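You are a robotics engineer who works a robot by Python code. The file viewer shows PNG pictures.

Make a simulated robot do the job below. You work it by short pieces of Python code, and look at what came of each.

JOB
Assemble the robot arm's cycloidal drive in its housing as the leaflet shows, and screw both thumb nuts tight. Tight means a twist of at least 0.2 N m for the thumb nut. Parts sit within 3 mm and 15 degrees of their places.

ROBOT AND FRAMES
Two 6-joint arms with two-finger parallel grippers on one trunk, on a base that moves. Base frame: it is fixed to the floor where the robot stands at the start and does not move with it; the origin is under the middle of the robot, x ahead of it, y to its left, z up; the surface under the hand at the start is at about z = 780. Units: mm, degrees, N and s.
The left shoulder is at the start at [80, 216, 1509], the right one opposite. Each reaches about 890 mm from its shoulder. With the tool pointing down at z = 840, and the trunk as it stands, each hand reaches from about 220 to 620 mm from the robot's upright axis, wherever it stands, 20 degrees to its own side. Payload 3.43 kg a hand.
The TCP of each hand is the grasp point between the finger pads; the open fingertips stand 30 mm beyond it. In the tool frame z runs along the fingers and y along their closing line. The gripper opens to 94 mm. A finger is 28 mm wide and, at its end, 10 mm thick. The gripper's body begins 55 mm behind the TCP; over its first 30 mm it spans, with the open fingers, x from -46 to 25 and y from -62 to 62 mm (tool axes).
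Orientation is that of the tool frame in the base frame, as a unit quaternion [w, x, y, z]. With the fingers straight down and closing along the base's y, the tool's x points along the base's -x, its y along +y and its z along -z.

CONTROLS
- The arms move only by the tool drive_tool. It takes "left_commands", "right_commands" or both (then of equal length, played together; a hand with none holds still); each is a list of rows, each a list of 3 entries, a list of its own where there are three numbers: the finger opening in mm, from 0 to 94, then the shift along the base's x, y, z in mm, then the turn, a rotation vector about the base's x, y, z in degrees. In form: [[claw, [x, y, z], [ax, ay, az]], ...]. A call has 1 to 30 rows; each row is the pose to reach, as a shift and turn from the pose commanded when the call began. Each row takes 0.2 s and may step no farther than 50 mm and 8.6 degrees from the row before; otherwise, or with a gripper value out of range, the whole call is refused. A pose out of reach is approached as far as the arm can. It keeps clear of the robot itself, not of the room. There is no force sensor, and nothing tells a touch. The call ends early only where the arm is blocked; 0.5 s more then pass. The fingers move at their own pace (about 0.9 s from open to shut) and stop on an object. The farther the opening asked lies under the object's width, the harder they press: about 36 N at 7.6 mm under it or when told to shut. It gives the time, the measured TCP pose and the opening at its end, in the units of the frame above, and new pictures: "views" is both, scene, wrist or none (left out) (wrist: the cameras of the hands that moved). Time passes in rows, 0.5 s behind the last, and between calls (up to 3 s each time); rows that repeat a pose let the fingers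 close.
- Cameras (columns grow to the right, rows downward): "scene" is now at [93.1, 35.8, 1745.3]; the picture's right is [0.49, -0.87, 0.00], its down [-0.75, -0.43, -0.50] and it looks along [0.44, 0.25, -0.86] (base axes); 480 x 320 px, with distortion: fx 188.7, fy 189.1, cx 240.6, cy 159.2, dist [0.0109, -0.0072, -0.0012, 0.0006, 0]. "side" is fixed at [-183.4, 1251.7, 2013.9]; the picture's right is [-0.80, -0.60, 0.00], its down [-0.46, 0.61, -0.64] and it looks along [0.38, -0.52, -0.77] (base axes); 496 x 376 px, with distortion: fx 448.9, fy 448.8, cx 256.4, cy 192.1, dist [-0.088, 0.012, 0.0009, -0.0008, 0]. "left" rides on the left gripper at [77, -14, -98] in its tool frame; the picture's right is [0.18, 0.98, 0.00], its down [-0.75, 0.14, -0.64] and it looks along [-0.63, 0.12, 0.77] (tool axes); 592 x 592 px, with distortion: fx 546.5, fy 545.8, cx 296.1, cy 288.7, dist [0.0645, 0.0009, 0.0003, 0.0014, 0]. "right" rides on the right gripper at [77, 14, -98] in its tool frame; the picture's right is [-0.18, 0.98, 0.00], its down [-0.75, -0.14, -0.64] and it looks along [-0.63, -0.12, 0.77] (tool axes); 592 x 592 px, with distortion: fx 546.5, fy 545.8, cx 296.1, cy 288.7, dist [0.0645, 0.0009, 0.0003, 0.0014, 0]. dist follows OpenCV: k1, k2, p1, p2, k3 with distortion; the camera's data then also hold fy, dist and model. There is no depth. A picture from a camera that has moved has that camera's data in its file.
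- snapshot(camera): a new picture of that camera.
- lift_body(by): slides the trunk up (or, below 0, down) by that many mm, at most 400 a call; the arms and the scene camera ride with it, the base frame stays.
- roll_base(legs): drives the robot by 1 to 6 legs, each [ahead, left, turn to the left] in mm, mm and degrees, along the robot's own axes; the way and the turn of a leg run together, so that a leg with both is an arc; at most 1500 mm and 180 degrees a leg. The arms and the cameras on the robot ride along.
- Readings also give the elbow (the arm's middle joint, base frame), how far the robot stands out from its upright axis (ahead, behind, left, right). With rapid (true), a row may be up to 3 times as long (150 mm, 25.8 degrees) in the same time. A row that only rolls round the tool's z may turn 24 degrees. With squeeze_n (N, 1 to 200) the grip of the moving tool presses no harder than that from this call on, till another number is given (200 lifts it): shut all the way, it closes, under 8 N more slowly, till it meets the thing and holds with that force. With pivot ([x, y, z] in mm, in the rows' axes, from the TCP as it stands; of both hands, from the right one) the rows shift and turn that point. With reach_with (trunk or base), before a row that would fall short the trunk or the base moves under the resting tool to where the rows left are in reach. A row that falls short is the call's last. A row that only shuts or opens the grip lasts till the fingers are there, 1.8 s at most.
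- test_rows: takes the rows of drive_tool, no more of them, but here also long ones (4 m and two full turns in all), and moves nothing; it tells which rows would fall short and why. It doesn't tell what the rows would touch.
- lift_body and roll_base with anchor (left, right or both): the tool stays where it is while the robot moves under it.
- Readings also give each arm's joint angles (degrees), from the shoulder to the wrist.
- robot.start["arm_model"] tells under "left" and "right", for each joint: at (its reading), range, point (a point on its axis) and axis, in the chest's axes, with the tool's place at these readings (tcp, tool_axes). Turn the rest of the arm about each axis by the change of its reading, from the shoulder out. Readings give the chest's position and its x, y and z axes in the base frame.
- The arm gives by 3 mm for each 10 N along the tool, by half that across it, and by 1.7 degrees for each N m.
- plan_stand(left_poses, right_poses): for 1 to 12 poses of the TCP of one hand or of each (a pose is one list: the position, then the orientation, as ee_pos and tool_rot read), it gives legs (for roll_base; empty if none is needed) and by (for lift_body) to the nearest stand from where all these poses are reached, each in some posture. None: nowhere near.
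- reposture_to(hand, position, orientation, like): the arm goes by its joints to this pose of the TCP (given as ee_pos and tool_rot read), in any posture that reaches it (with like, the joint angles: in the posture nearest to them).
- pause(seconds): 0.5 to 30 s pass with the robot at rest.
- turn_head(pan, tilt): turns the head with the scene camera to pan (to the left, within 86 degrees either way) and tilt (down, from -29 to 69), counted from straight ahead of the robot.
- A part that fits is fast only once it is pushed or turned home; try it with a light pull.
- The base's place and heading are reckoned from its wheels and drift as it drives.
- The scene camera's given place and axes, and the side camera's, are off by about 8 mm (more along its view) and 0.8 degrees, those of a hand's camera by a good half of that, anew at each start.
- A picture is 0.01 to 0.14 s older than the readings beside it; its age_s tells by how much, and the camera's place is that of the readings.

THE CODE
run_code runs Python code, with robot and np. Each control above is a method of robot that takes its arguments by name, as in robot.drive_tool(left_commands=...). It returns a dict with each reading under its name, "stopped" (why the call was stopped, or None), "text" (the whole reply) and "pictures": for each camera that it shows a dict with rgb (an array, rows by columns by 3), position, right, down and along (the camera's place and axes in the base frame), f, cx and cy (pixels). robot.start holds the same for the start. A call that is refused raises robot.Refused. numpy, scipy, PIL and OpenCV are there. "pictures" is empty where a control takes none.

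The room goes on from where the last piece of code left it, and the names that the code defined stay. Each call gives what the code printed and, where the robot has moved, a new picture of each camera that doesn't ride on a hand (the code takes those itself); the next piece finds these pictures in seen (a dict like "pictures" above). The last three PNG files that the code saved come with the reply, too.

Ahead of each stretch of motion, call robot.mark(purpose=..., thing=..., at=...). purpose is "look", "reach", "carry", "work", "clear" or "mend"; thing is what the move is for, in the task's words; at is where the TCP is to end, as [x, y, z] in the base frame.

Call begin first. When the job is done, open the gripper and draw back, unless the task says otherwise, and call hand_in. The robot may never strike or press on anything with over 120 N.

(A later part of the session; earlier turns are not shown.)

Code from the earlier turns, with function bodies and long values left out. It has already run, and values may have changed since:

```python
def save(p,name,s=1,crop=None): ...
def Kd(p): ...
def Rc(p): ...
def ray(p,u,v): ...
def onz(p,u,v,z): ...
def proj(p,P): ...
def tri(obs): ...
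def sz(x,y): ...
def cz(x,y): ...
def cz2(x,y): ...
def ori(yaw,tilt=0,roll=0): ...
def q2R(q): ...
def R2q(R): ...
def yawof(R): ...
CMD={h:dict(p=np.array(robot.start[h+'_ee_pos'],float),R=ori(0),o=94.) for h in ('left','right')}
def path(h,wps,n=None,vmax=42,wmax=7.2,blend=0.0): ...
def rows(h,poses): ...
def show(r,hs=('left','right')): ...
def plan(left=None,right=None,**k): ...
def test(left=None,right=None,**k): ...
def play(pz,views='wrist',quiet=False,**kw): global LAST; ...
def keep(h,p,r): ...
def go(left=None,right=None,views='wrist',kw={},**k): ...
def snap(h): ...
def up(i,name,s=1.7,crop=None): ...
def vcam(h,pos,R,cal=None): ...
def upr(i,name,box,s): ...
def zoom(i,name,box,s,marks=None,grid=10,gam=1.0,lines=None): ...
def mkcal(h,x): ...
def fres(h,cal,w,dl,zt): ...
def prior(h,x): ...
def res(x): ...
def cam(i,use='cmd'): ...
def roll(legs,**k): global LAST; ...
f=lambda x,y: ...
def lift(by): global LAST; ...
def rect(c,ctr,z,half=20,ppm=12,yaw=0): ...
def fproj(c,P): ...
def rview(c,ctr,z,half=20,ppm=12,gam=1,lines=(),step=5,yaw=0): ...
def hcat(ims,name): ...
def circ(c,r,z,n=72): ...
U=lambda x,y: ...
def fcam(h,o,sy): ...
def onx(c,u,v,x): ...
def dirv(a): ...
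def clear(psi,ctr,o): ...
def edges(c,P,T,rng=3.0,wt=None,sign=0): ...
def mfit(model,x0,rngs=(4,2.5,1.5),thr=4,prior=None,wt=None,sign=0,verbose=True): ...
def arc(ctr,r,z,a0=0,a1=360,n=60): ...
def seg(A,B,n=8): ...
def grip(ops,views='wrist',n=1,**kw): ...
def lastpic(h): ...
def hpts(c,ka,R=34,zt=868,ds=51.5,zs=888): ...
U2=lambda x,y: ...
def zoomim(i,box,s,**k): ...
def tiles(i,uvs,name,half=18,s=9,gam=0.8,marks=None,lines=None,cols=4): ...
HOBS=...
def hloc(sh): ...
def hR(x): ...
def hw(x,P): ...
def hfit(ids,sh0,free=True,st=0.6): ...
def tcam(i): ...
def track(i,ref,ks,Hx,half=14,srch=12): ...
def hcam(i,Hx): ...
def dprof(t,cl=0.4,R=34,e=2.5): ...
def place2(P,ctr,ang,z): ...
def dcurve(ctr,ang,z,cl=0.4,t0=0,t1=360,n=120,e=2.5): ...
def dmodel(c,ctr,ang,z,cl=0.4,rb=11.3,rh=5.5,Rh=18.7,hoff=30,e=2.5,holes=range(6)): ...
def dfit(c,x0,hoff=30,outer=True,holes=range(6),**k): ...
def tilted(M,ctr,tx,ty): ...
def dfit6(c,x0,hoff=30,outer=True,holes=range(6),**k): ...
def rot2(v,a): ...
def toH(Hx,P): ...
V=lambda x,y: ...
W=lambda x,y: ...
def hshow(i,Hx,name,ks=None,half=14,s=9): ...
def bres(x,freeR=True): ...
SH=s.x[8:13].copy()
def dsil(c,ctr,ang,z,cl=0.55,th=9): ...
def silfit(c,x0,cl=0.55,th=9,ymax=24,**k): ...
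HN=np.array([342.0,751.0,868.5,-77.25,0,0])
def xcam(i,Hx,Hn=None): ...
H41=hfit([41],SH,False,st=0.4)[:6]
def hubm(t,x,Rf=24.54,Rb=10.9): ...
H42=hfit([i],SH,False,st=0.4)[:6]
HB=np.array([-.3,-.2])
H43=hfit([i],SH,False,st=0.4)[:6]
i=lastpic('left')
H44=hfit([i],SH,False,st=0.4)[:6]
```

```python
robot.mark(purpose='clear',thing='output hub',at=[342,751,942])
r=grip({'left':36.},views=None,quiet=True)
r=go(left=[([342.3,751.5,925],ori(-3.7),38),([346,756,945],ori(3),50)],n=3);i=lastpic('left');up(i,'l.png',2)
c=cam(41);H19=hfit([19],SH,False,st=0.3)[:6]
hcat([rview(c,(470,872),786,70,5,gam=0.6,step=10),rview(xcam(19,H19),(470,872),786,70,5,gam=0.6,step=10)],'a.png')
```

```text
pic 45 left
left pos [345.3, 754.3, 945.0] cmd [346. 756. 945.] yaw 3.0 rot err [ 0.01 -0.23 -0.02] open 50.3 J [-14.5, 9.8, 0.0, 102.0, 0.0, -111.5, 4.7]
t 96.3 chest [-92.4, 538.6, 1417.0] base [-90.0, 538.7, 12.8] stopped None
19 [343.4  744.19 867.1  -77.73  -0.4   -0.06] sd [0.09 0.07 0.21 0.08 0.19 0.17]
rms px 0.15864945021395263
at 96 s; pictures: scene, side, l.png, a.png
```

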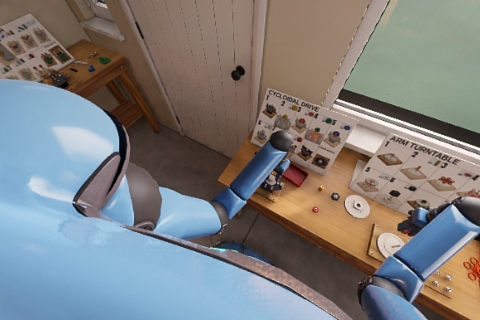

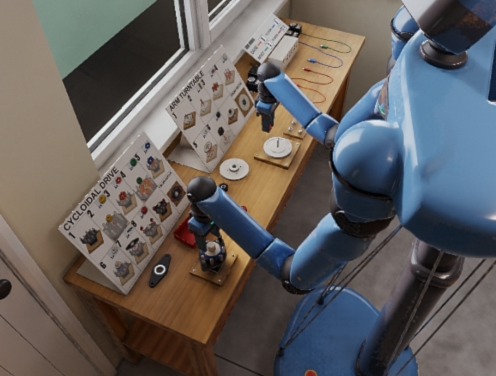

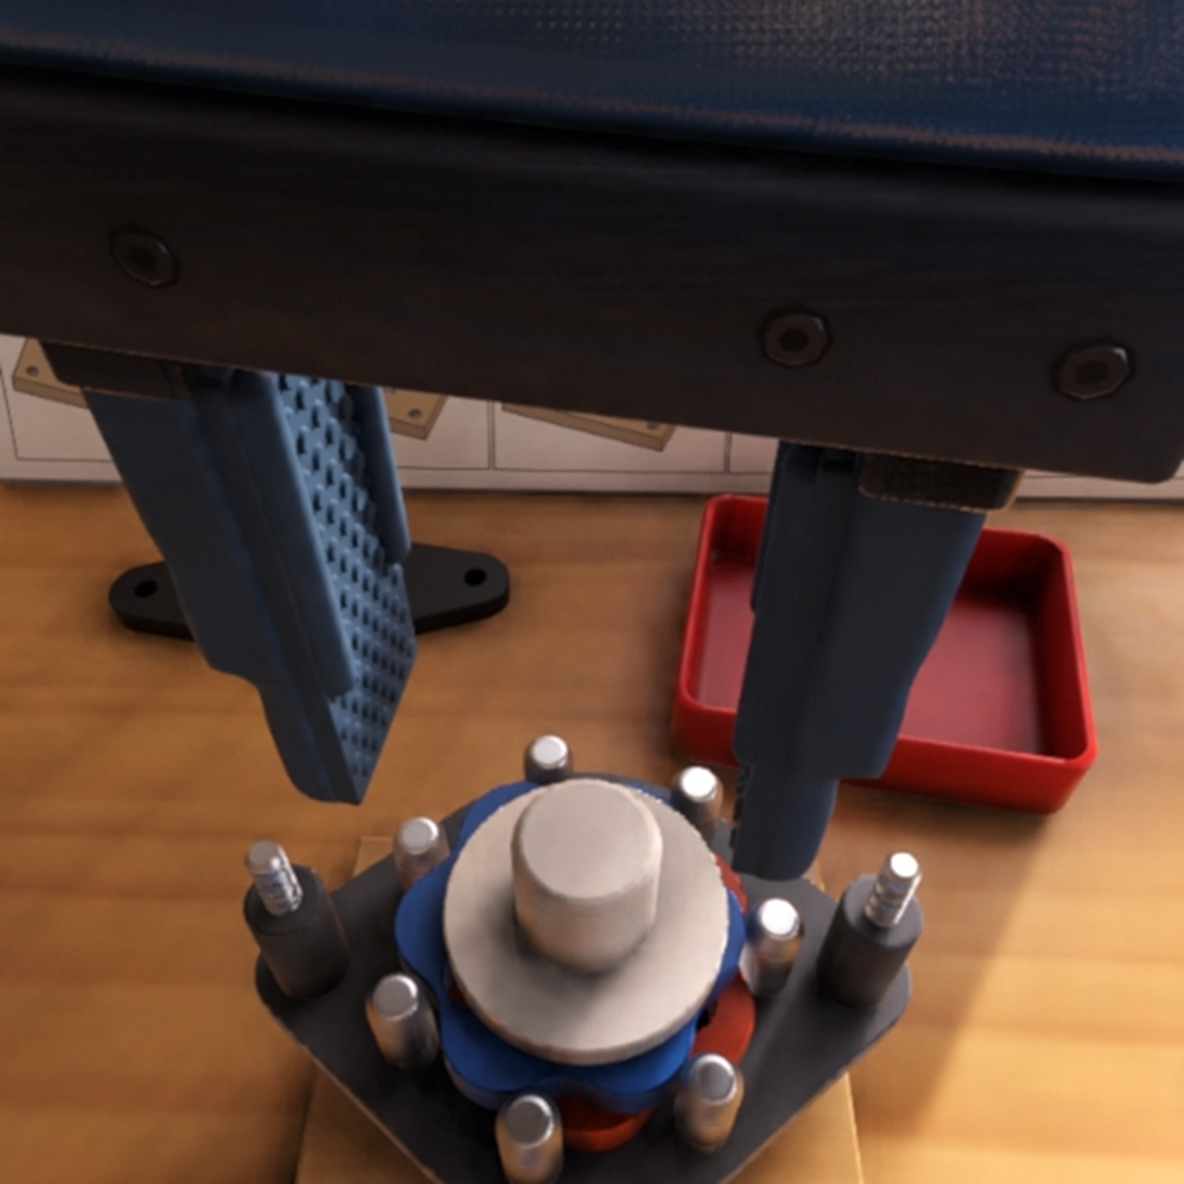

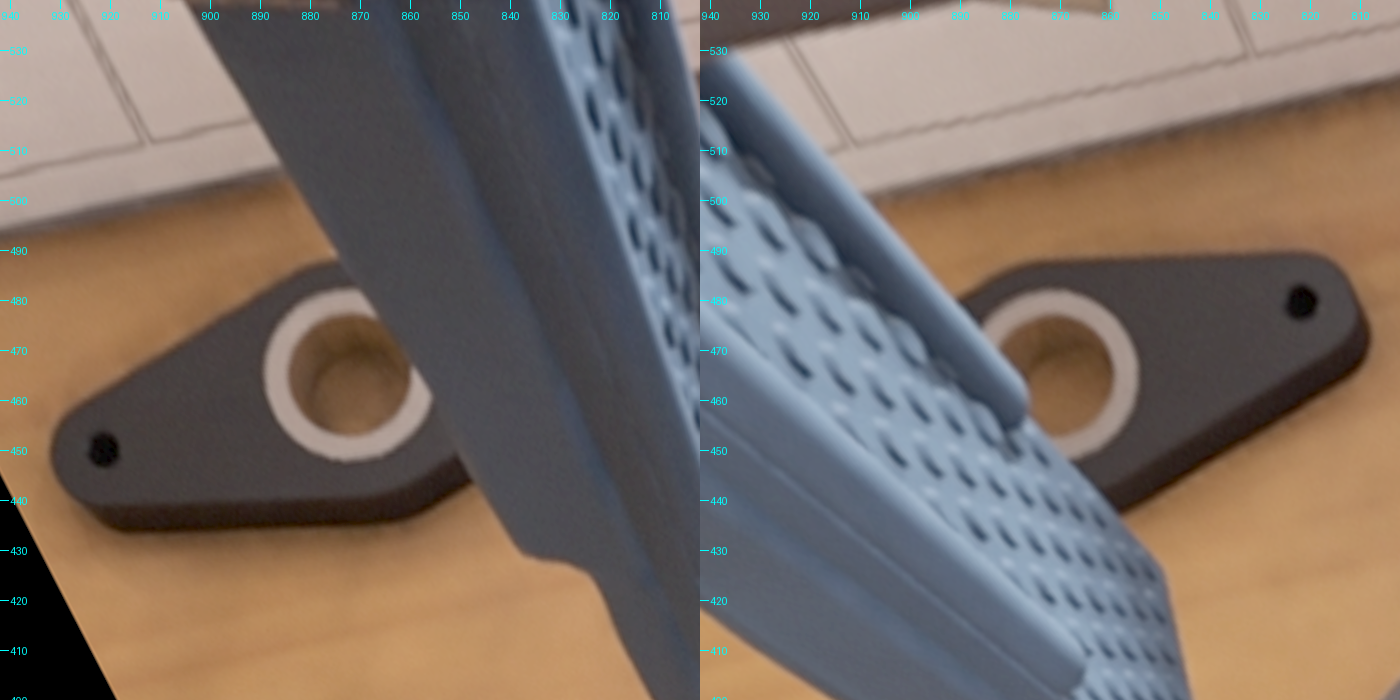

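```python
HOBS[45]={0:U2(776,917),1:U2(699,783),2:U2(548,750),3:U2(418,833),4:U2(394,993),5:U2(528,1117),6:U2(715,1076),8:U2(902,865),9:U2(264,854)}
H45=hfit([45],SH,False,st=0.4)[:6];c=hcam(45,H45)
x=mfit(lambda x:[(c,*arc(x[:2],24.54,x[2],-10,190,50))],[0,0,2],rngs=(3,2,1.5),prior=lambda x:[x[1]/0.1])
c=cam(45);print(onz(c,*U2(146,588),787.5),onz(c,*U2(476,577),787.5))
robot.mark(purpose='reach',thing='cover',at=[464,871,812])
WL=[([400,815,940],ori(55),54),([458,866,880],ori(100),56),([463.5,871,853],ori(106.9),56)]
test(left=WL)
r=go(left=WL);i=lastpic('left');up(i,'l.png',2)
hcat([rview(cam(i),(464,871),787.5,66,7,gam=0.55,step=10)],'a.png')
```

```text
45 [342.77 752.26 869.17 -77.21   0.15  -0.12] sd [0.07 0.04 0.16 0.08 0.18 0.15]
rms px 0.5856596688598565
fit [0.61 0.02 3.17] n 51 med 0.17
[449.72 920.65 787.5 ] [479.23 822.18 787.5 ]
16 rows: every row is in reach
pic 46 left
left pos [463.4, 871.2, 852.7] cmd [463.5 871.  853. ] yaw 107.2 rot err [-0.16 -0.02  0.35] open 55.5 J [-1.6, 32.1, 0.0, 51.5, 0.1, -83.6, 95.8]
t 100.2 chest [-92.4, 538.5, 1417.0] base [-90.0, 538.7, 12.8] stopped None
at 100 s; pictures: scene, side, l.png, a.png
```

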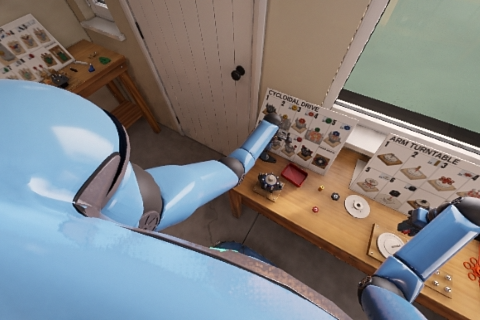

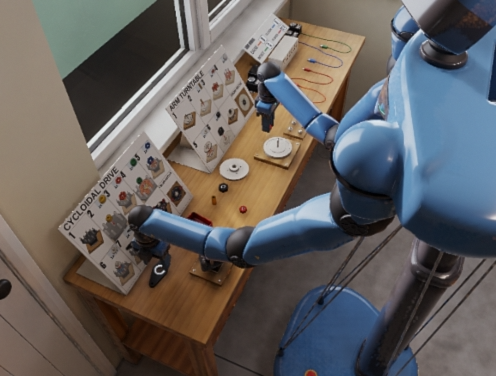

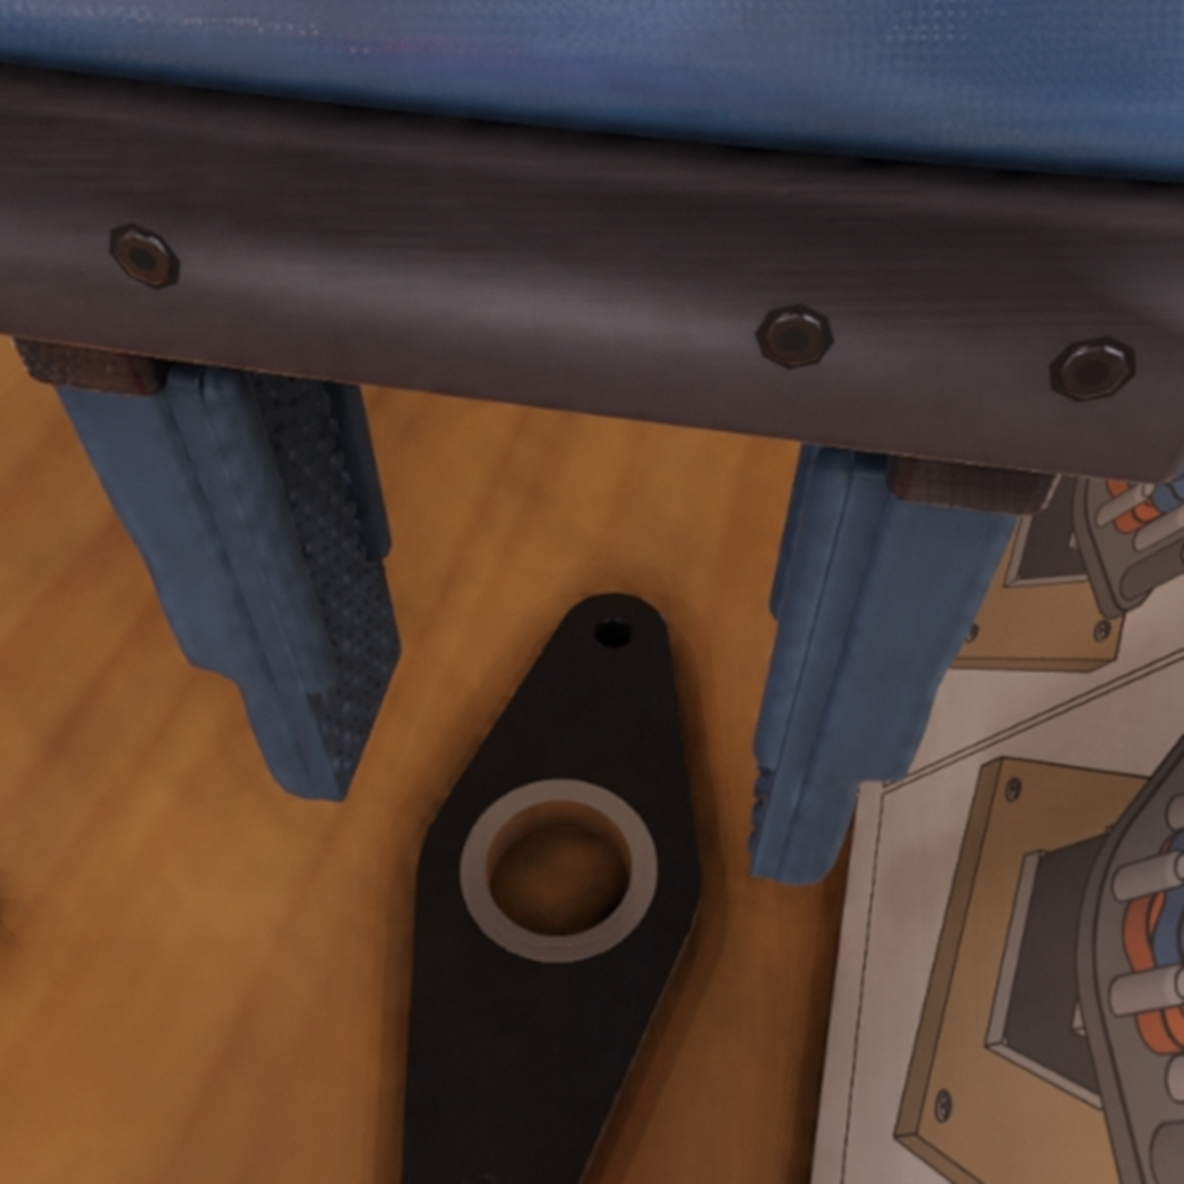

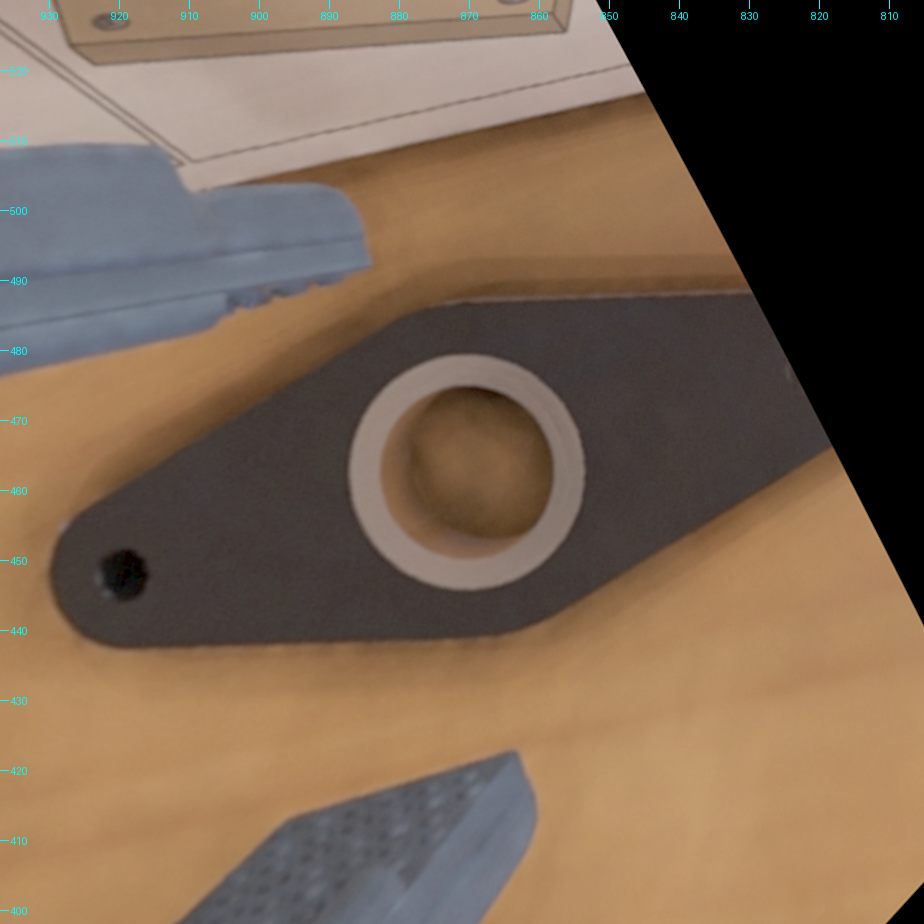

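```python
def cmodel(c,x,z,far=True,near=False,Rm=24,Re=10.4,D=51,Ro=16.9):
    ctr=np.array(x[:2]);M=[(c,*arc(ctr,Ro,z,n=60))]
    ph=np.degrees(np.arccos((Rm-Re)/D))
    for sg,on in ((0,far),(180,near)):
        if not on: continue
        e=ctr+D*dirv(x[2]+sg)
        if sg==0:
            M.append((c,*arc(e,Re,z,x[2]+sg-ph,x[2]+sg+ph,20)))
            for s_ in (1,-1):
                n=dirv(x[2]+sg+s_*ph);A=np.r_[ctr+Rm*n,z];B=np.r_[e+Re*n,z]
                M.append((c,*seg(A+(B-A)*0.35,B,12)))
    return M
c=cam(46)
x=mfit(lambda x:cmodel(c,x,787.5,Rm=x[3],Re=x[4],Ro=x[5],D=x[6]),[462.8,870.3,106.8,24,10.4,16.9,51.3],rngs=(3,2,1.5),prior=lambda x:[(x[3]-24)/.2])
CV=x.copy()
pz=plan(left=[([x[0],x[1],811.3],ori(x[2]),56)],n=4)
pz['left']+=[pz['left'][-1],(pz['left'][-1][0],pz['left'][-1][1],0.)]
assert abs(x[2]-106.8)<1 and np.linalg.norm(x[:2]-[462.8,870.3])<1
r=play(pz);i=lastpic('left')
t=tcam(i);hcat([rview(t,(0,0),-23.8,66,7,gam=0.55,step=10)],'a.png')
```

```text
fit [462.55 870.27 106.49  23.99  10.87  16.76  50.97] n 105 med 0.07
pic 47 left
left pos [462.2, 870.1, 812.1] cmd [462.55 870.27 811.3 ] yaw 106.7 rot err [ 0.37 -0.27  0.19] open 46.6 J [-1.7, 35.3, 0.0, 38.2, -0.2, -73.3, 95.5]
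t 102.6 chest [-92.5, 538.5, 1417.0] base [-90.0, 538.7, 12.8] stopped None
at 103 s; pictures: scene, side, a.png
```

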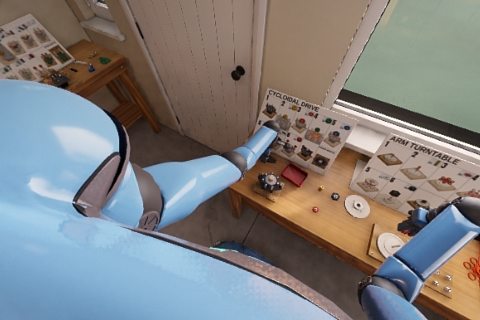

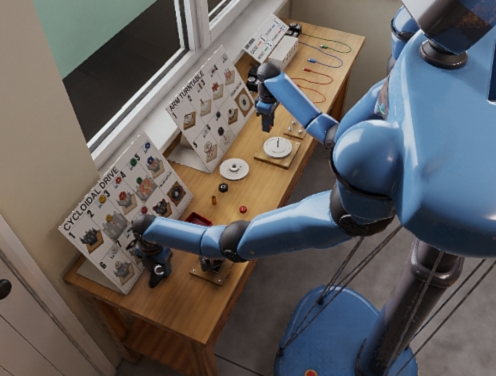

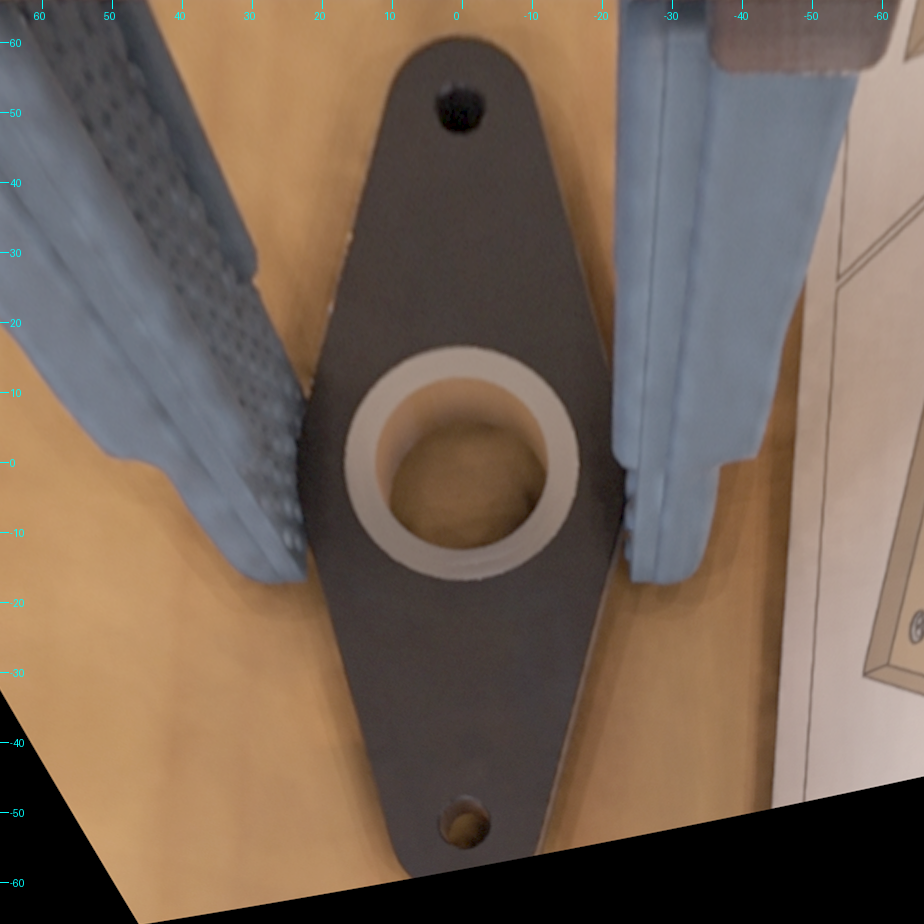

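```python
WL=[([455,868,860],ori(106),0),([400,815,938],ori(104),0),([348,757,945],ori(102.6),0),([342.2,751.3,934],ori(102.4),0)]
test(left=WL)
robot.mark(purpose='carry',thing='cover',at=[342,751,905])
r=go(left=WL);i=lastpic('left');up(i,'l.png',2)
hshow(i,HN,'a.png',ks=list(range(10)),half=18,s=7)
```

```text
7 rows: every row is in reach
pic 48 left
left pos [341.2, 752.0, 933.2] cmd [342.2 751.3 934. ] yaw 102.7 rot err [ 0.11 -0.23  0.26] open 46.6 J [-15.1, 8.9, 0.0, 101.2, -0.2, -109.9, 104.7]
t 104.5 chest [-92.1, 538.7, 1417.0] base [-90.0, 538.7, 12.8] stopped None
at 104 s; pictures: scene, side, l.png, a.png
```

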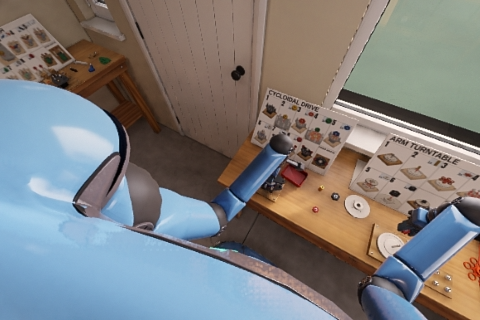

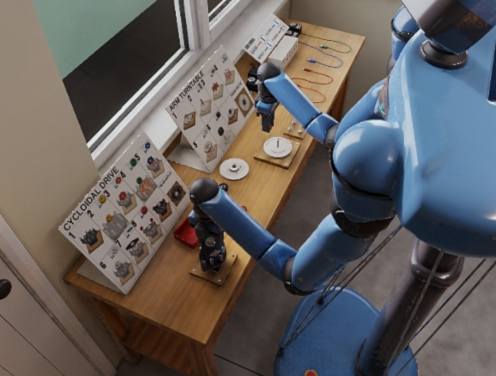

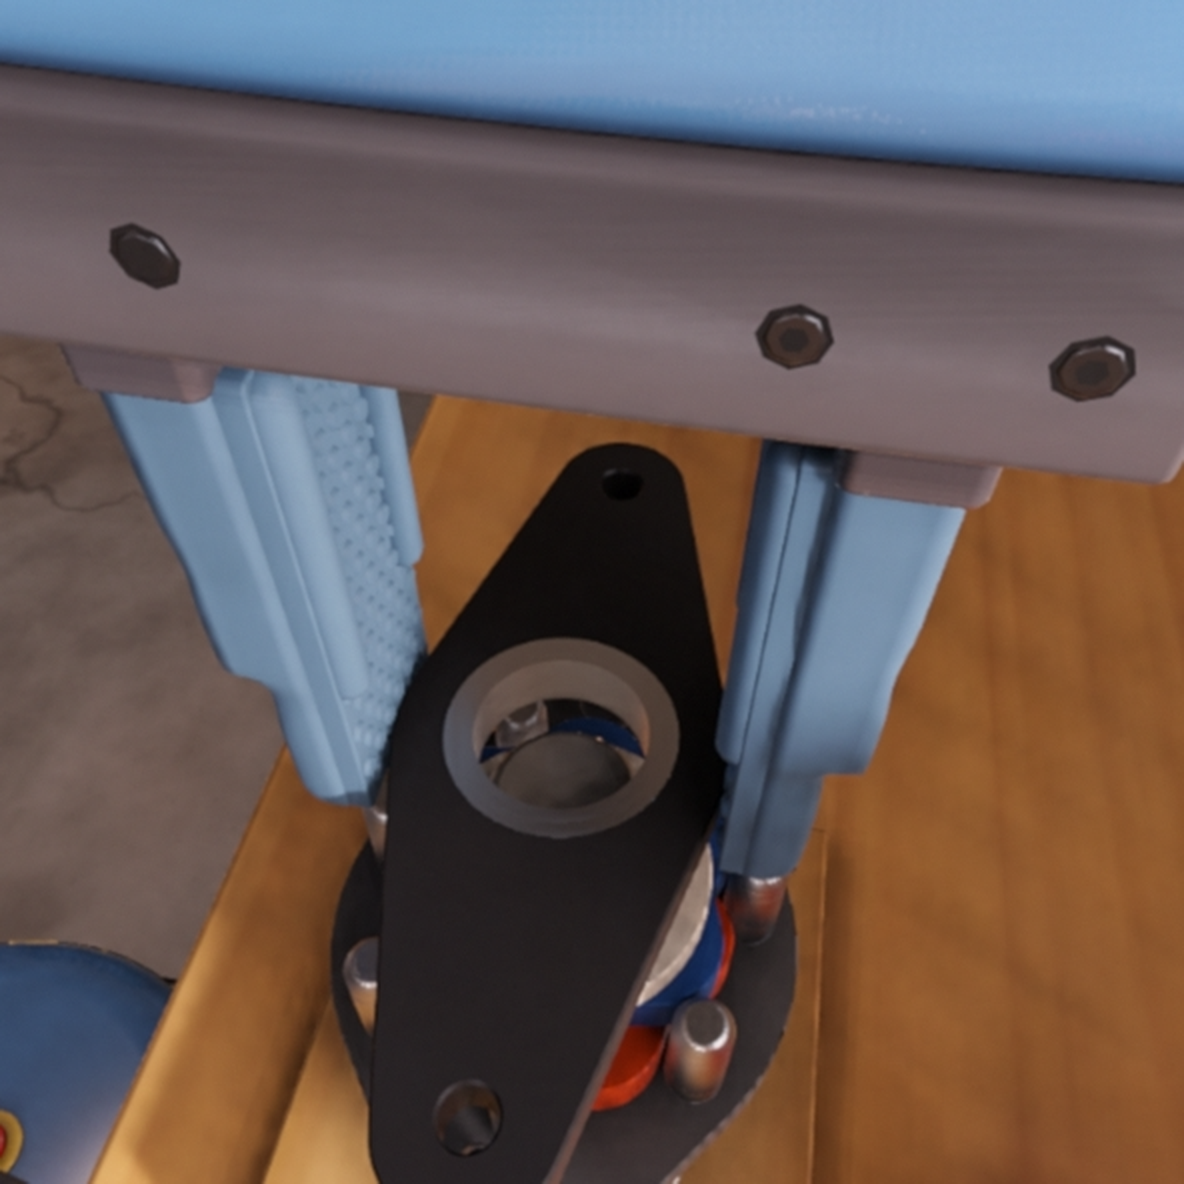

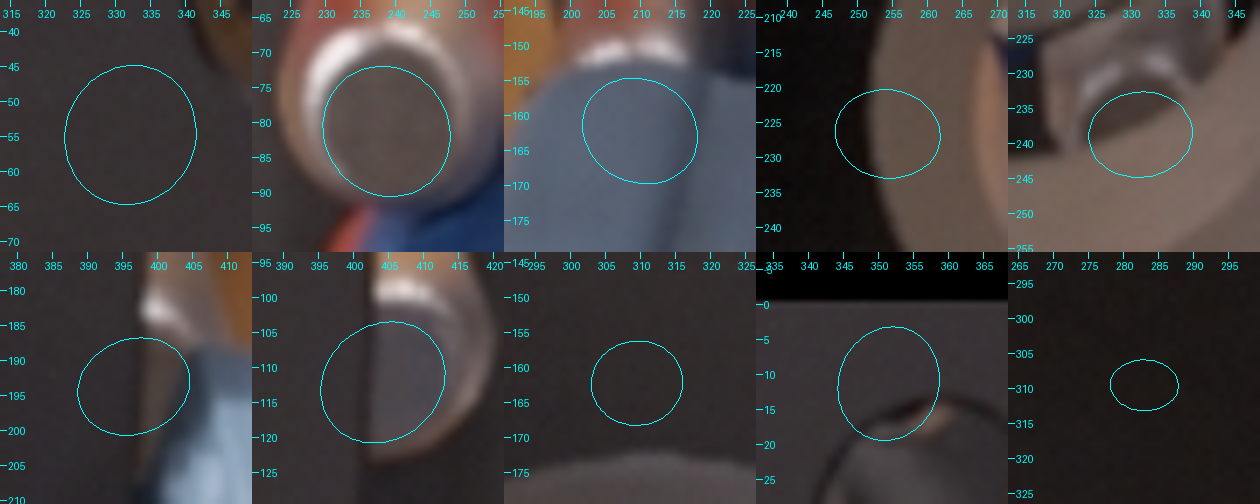

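```python
HOBS[48]={1:(238.8,79.6),6:(404.8,110.8),4:(331.3,237),2:(209.3,160)}
H48=hfit([48],SH,False,st=0.25)[:6]
def cfit(i):
    t=tcam(i)
    return mfit(lambda x:cmodel(t,x,x[3],Rm=24,Re=10.87,Ro=16.76,D=50.97)+[(t,*arc(np.array(x[:2])-50.97*dirv(x[2]),3.4,x[3],n=30))],[0,0,0.3,-23.8],rngs=(3,2,1.5),thr=2)
for i in (47,48): xc=cfit(i)
print('cover in housing',toH(H48,CMD['left']['p']+np.r_[rot2(xc[:2],102.4),xc[3]-8]),102.4+xc[2]-180-H48[3])
c=hcam(48,H48);xb=mfit(lambda x:[(c,*arc(x[:2],10.9,27.3,130,240,30))],[0,0],rngs=(4,2))
zoom(48,'a.png',(250,165,380,280),8,gam=0.6,lines=[fproj(c,circ([0,0],10.9,27.3)),(fproj(c,circ([0,0],12,25.5)),'cyan')])
```

```text
48 [342.26 750.41 868.55 -77.45  -0.3   -0.12] sd [0.07 0.12 0.28 0.11 0.2  0.21]
rms px 0.25268880999846743
fit [  0.48   0.21   0.19 -25.01] n 117 med 0.18
fit [  0.38   0.19   0.14 -24.91] n 126 med 0.17
cover in housing [-1.08 -0.03 32.54] -0.0157380052867353
fit [1.01 0.67] n 28 med 0.76
at 104 s; pictures: a.png
```

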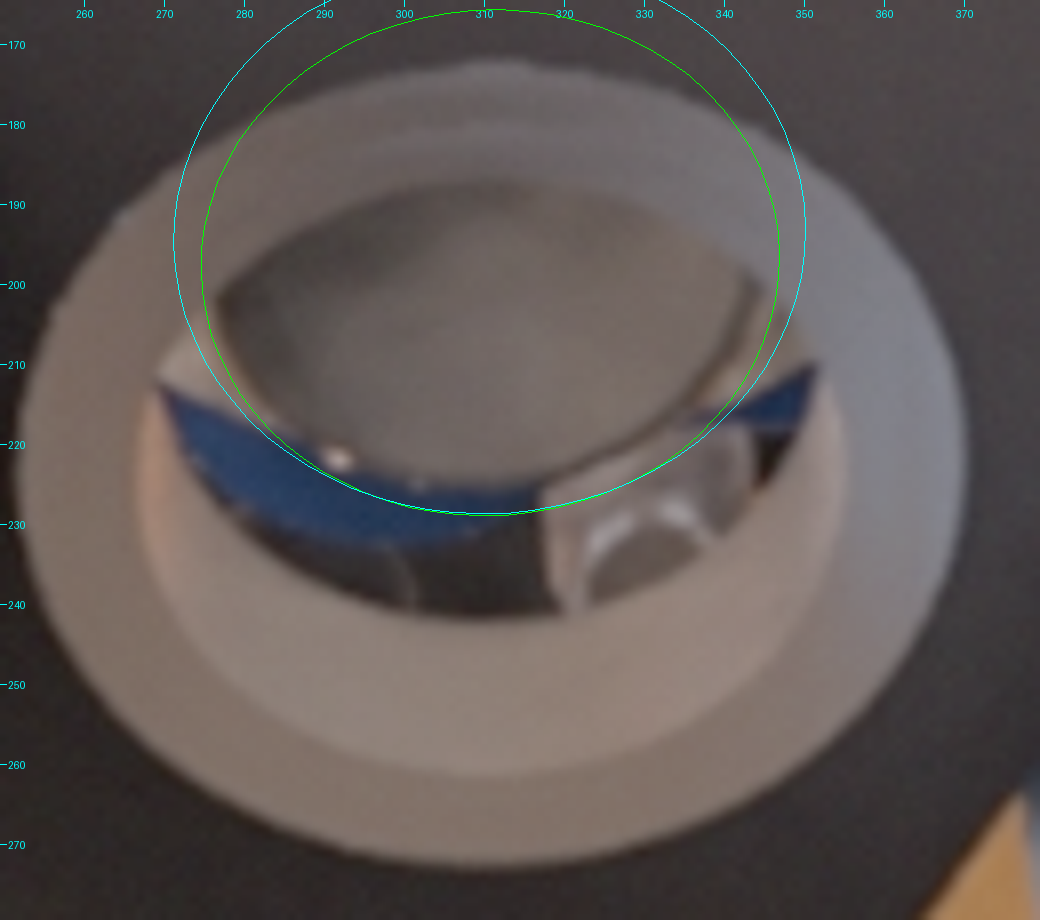

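```python
r=go(left=[([342.45,750.1,931],ori(102.5),0),([342.45,750.1,923.5],ori(102.5),0)],n=4);i=lastpic('left')
up(i,'l.png',2)
hshow(i,H48,'a.png',ks=[1,2,4,6,8],half=18,s=7)
xc=cfit(i)
```

```text
pic 49 left
left pos [342.3, 750.1, 922.8] cmd [342.45 750.1  923.5 ] yaw 102.7 rot err [ 0.11 -0.23  0.16] open 46.6 J [-15.2, 8.6, 0.0, 99.5, -0.2, -108.0, 104.8]
t 105.5 chest [-92.6, 538.4, 1417.0] base [-90.0, 538.7, 12.8] stopped None
fit [  0.43   0.12   0.36 -24.97] n 124 med 0.23
at 106 s; pictures: scene, side, l.png, a.png
```

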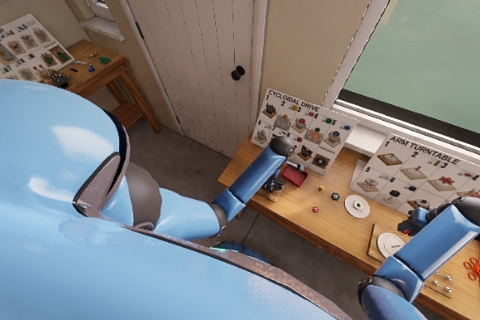

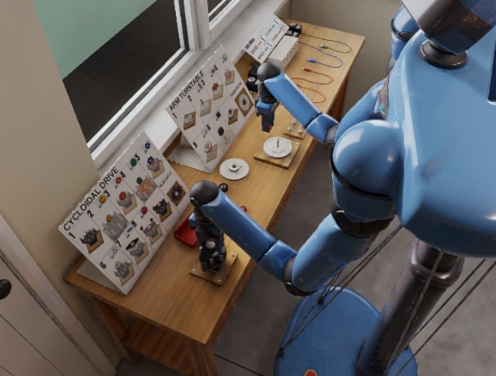

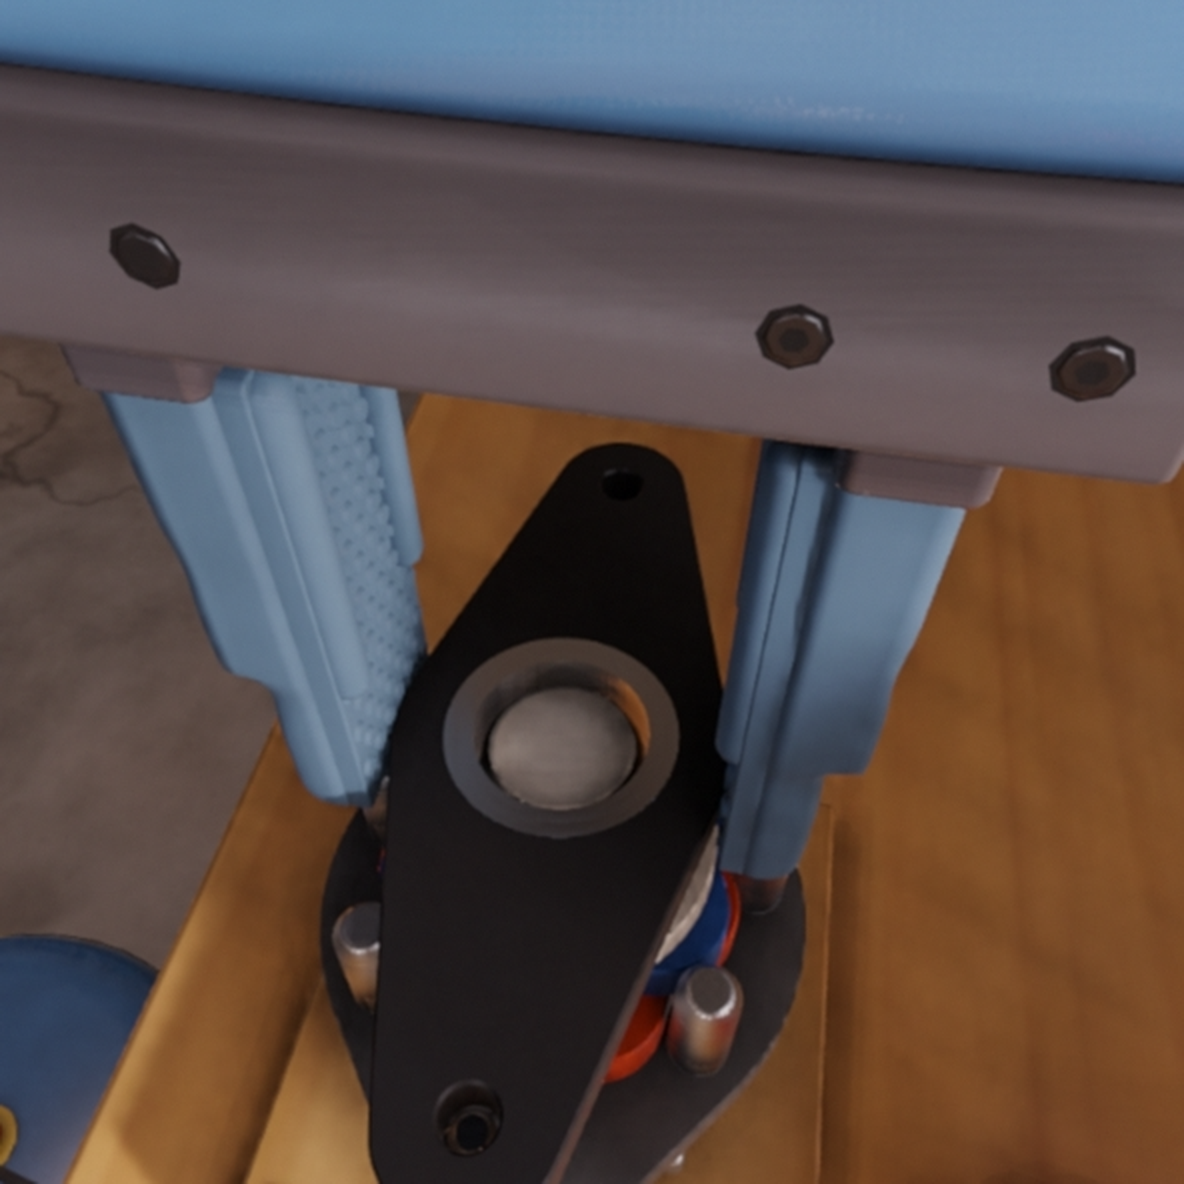

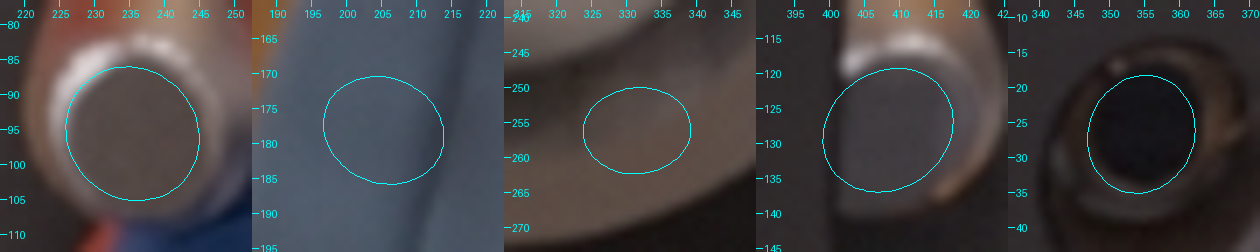

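```python
r=go(left=[([342.45,750.15,913],ori(102.4),0)],n=4);i=lastpic('left')
up(i,'l.png',2);xc=cfit(i)
```

```text
pic 50 left
left pos [341.9, 750.5, 914.0] cmd [342.45 750.15 913.  ] yaw 102.5 rot err [ 0.27 -0.22  0.1 ] open 46.6 J [-15.3, 8.2, 0.0, 98.3, -0.3, -106.3, 104.9]
t 106.6 chest [-92.6, 538.9, 1417.0] base [-90.0, 538.7, 12.8] stopped None
fit [  0.4    0.13   0.31 -24.94] n 125 med 0.21
at 107 s; pictures: scene, side, l.png
```

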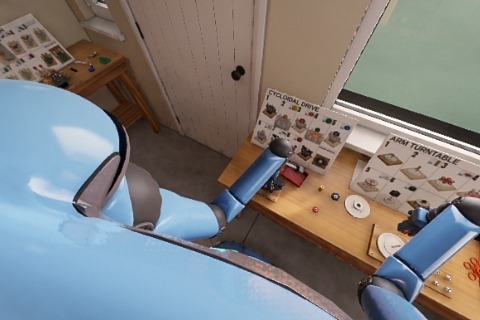

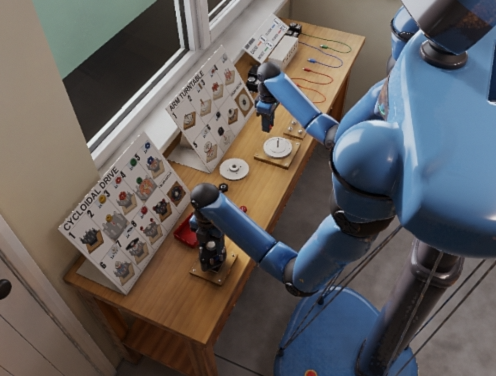

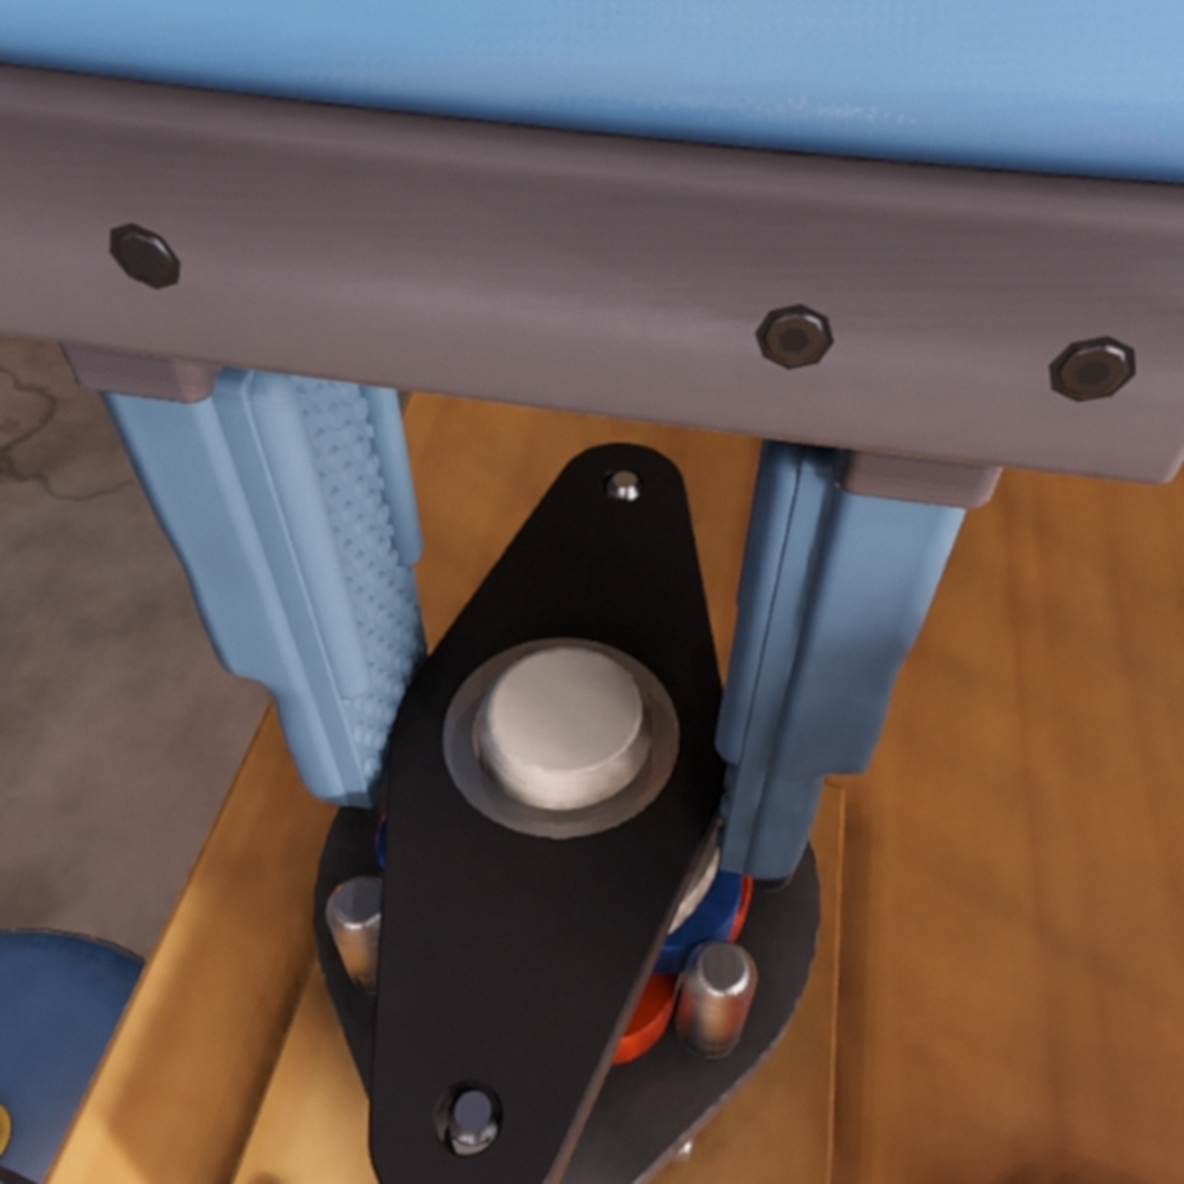

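```python
r=go(left=[([342.45,750.15,903],ori(102.4),0)],n=4);i=lastpic('left')
up(i,'l.png',2);xc=cfit(i)
hshow(i,H48,'a.png',ks=[1,6,8,9],half=18,s=7)
```

```text
pic 51 left
left pos [342.9, 751.0, 905.4] cmd [342.45 750.15 903.  ] yaw 102.5 rot err [ 0.36 -0.29  0.1 ] open 46.6 J [-15.3, 8.2, 0.0, 96.8, -0.3, -104.9, 104.9]
t 107.7 chest [-94.3, 538.6, 1417.4] base [-90.1, 538.7, 12.8] stopped None
fit [  0.71   0.3    0.05 -25.36] n 108 med 0.19
at 108 s; pictures: scene, side, l.png, a.png
```

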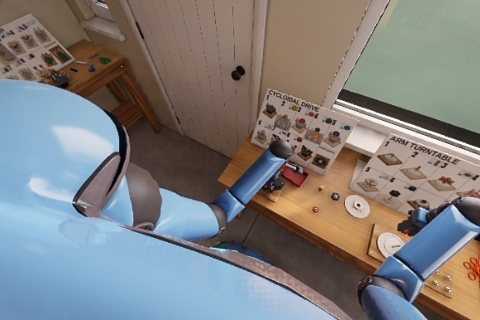

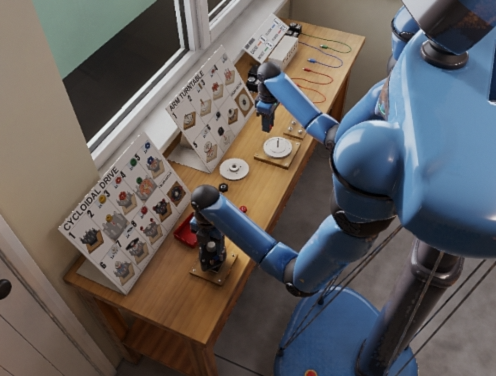

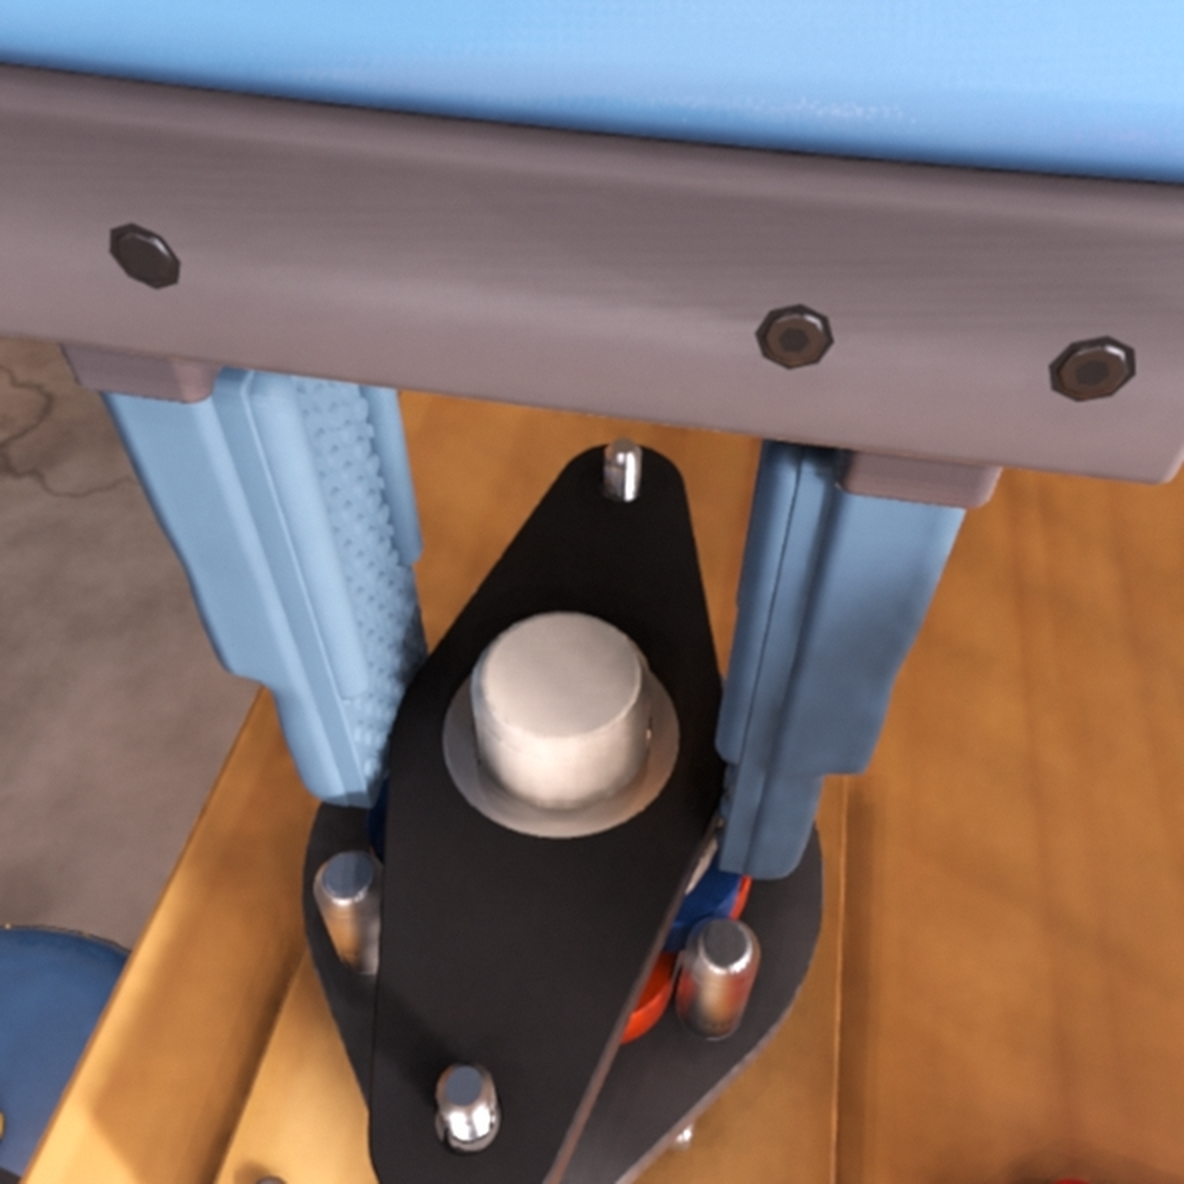

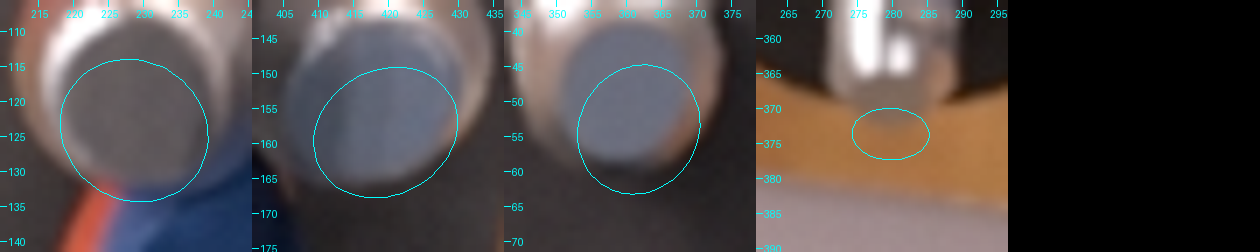

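```python
robot.mark(purpose='clear',thing='cover',at=[342,750,935])
R=CMD['left']['R']
r=grip({'left':58.},views=None,quiet=True)
r=go(left=[([342.5,750,934],R,58)],n=2,kw=dict(quiet=True));iA=lastpic('left');up(iA,'a.png',2)
robot.mark(purpose='reach',thing='thumb nut',at=[400,526,812])
WL=[([352,712,942],ori(102),52),([385,590,915],ori(99),44),([399,531,868],ori(98),40),([400.4,526.3,852],ori(98),40)]
test(left=WL)
r=go(left=WL);i=lastpic('left');up(i,'l.png',1.5)
hcat([rview(cam(i),(400.4,526.3),789.5,18,16)],'b.png')
```

```text
pic 52 left
8 rows: every row is in reach
pic 53 left
left pos [399.4, 525.9, 852.3] cmd [400.4 526.3 852. ] yaw 98.0 rot err [ 0.25 -0.06 -0.05] open 39.8 J [-40.5, 29.0, 0.0, 56.8, -0.2, -85.8, 125.5]
t 111.7 chest [-93.6, 538.4, 1416.6] base [-90.0, 538.7, 12.8] stopped None
at 112 s; pictures: scene, side, a.png, l.png, b.png
```

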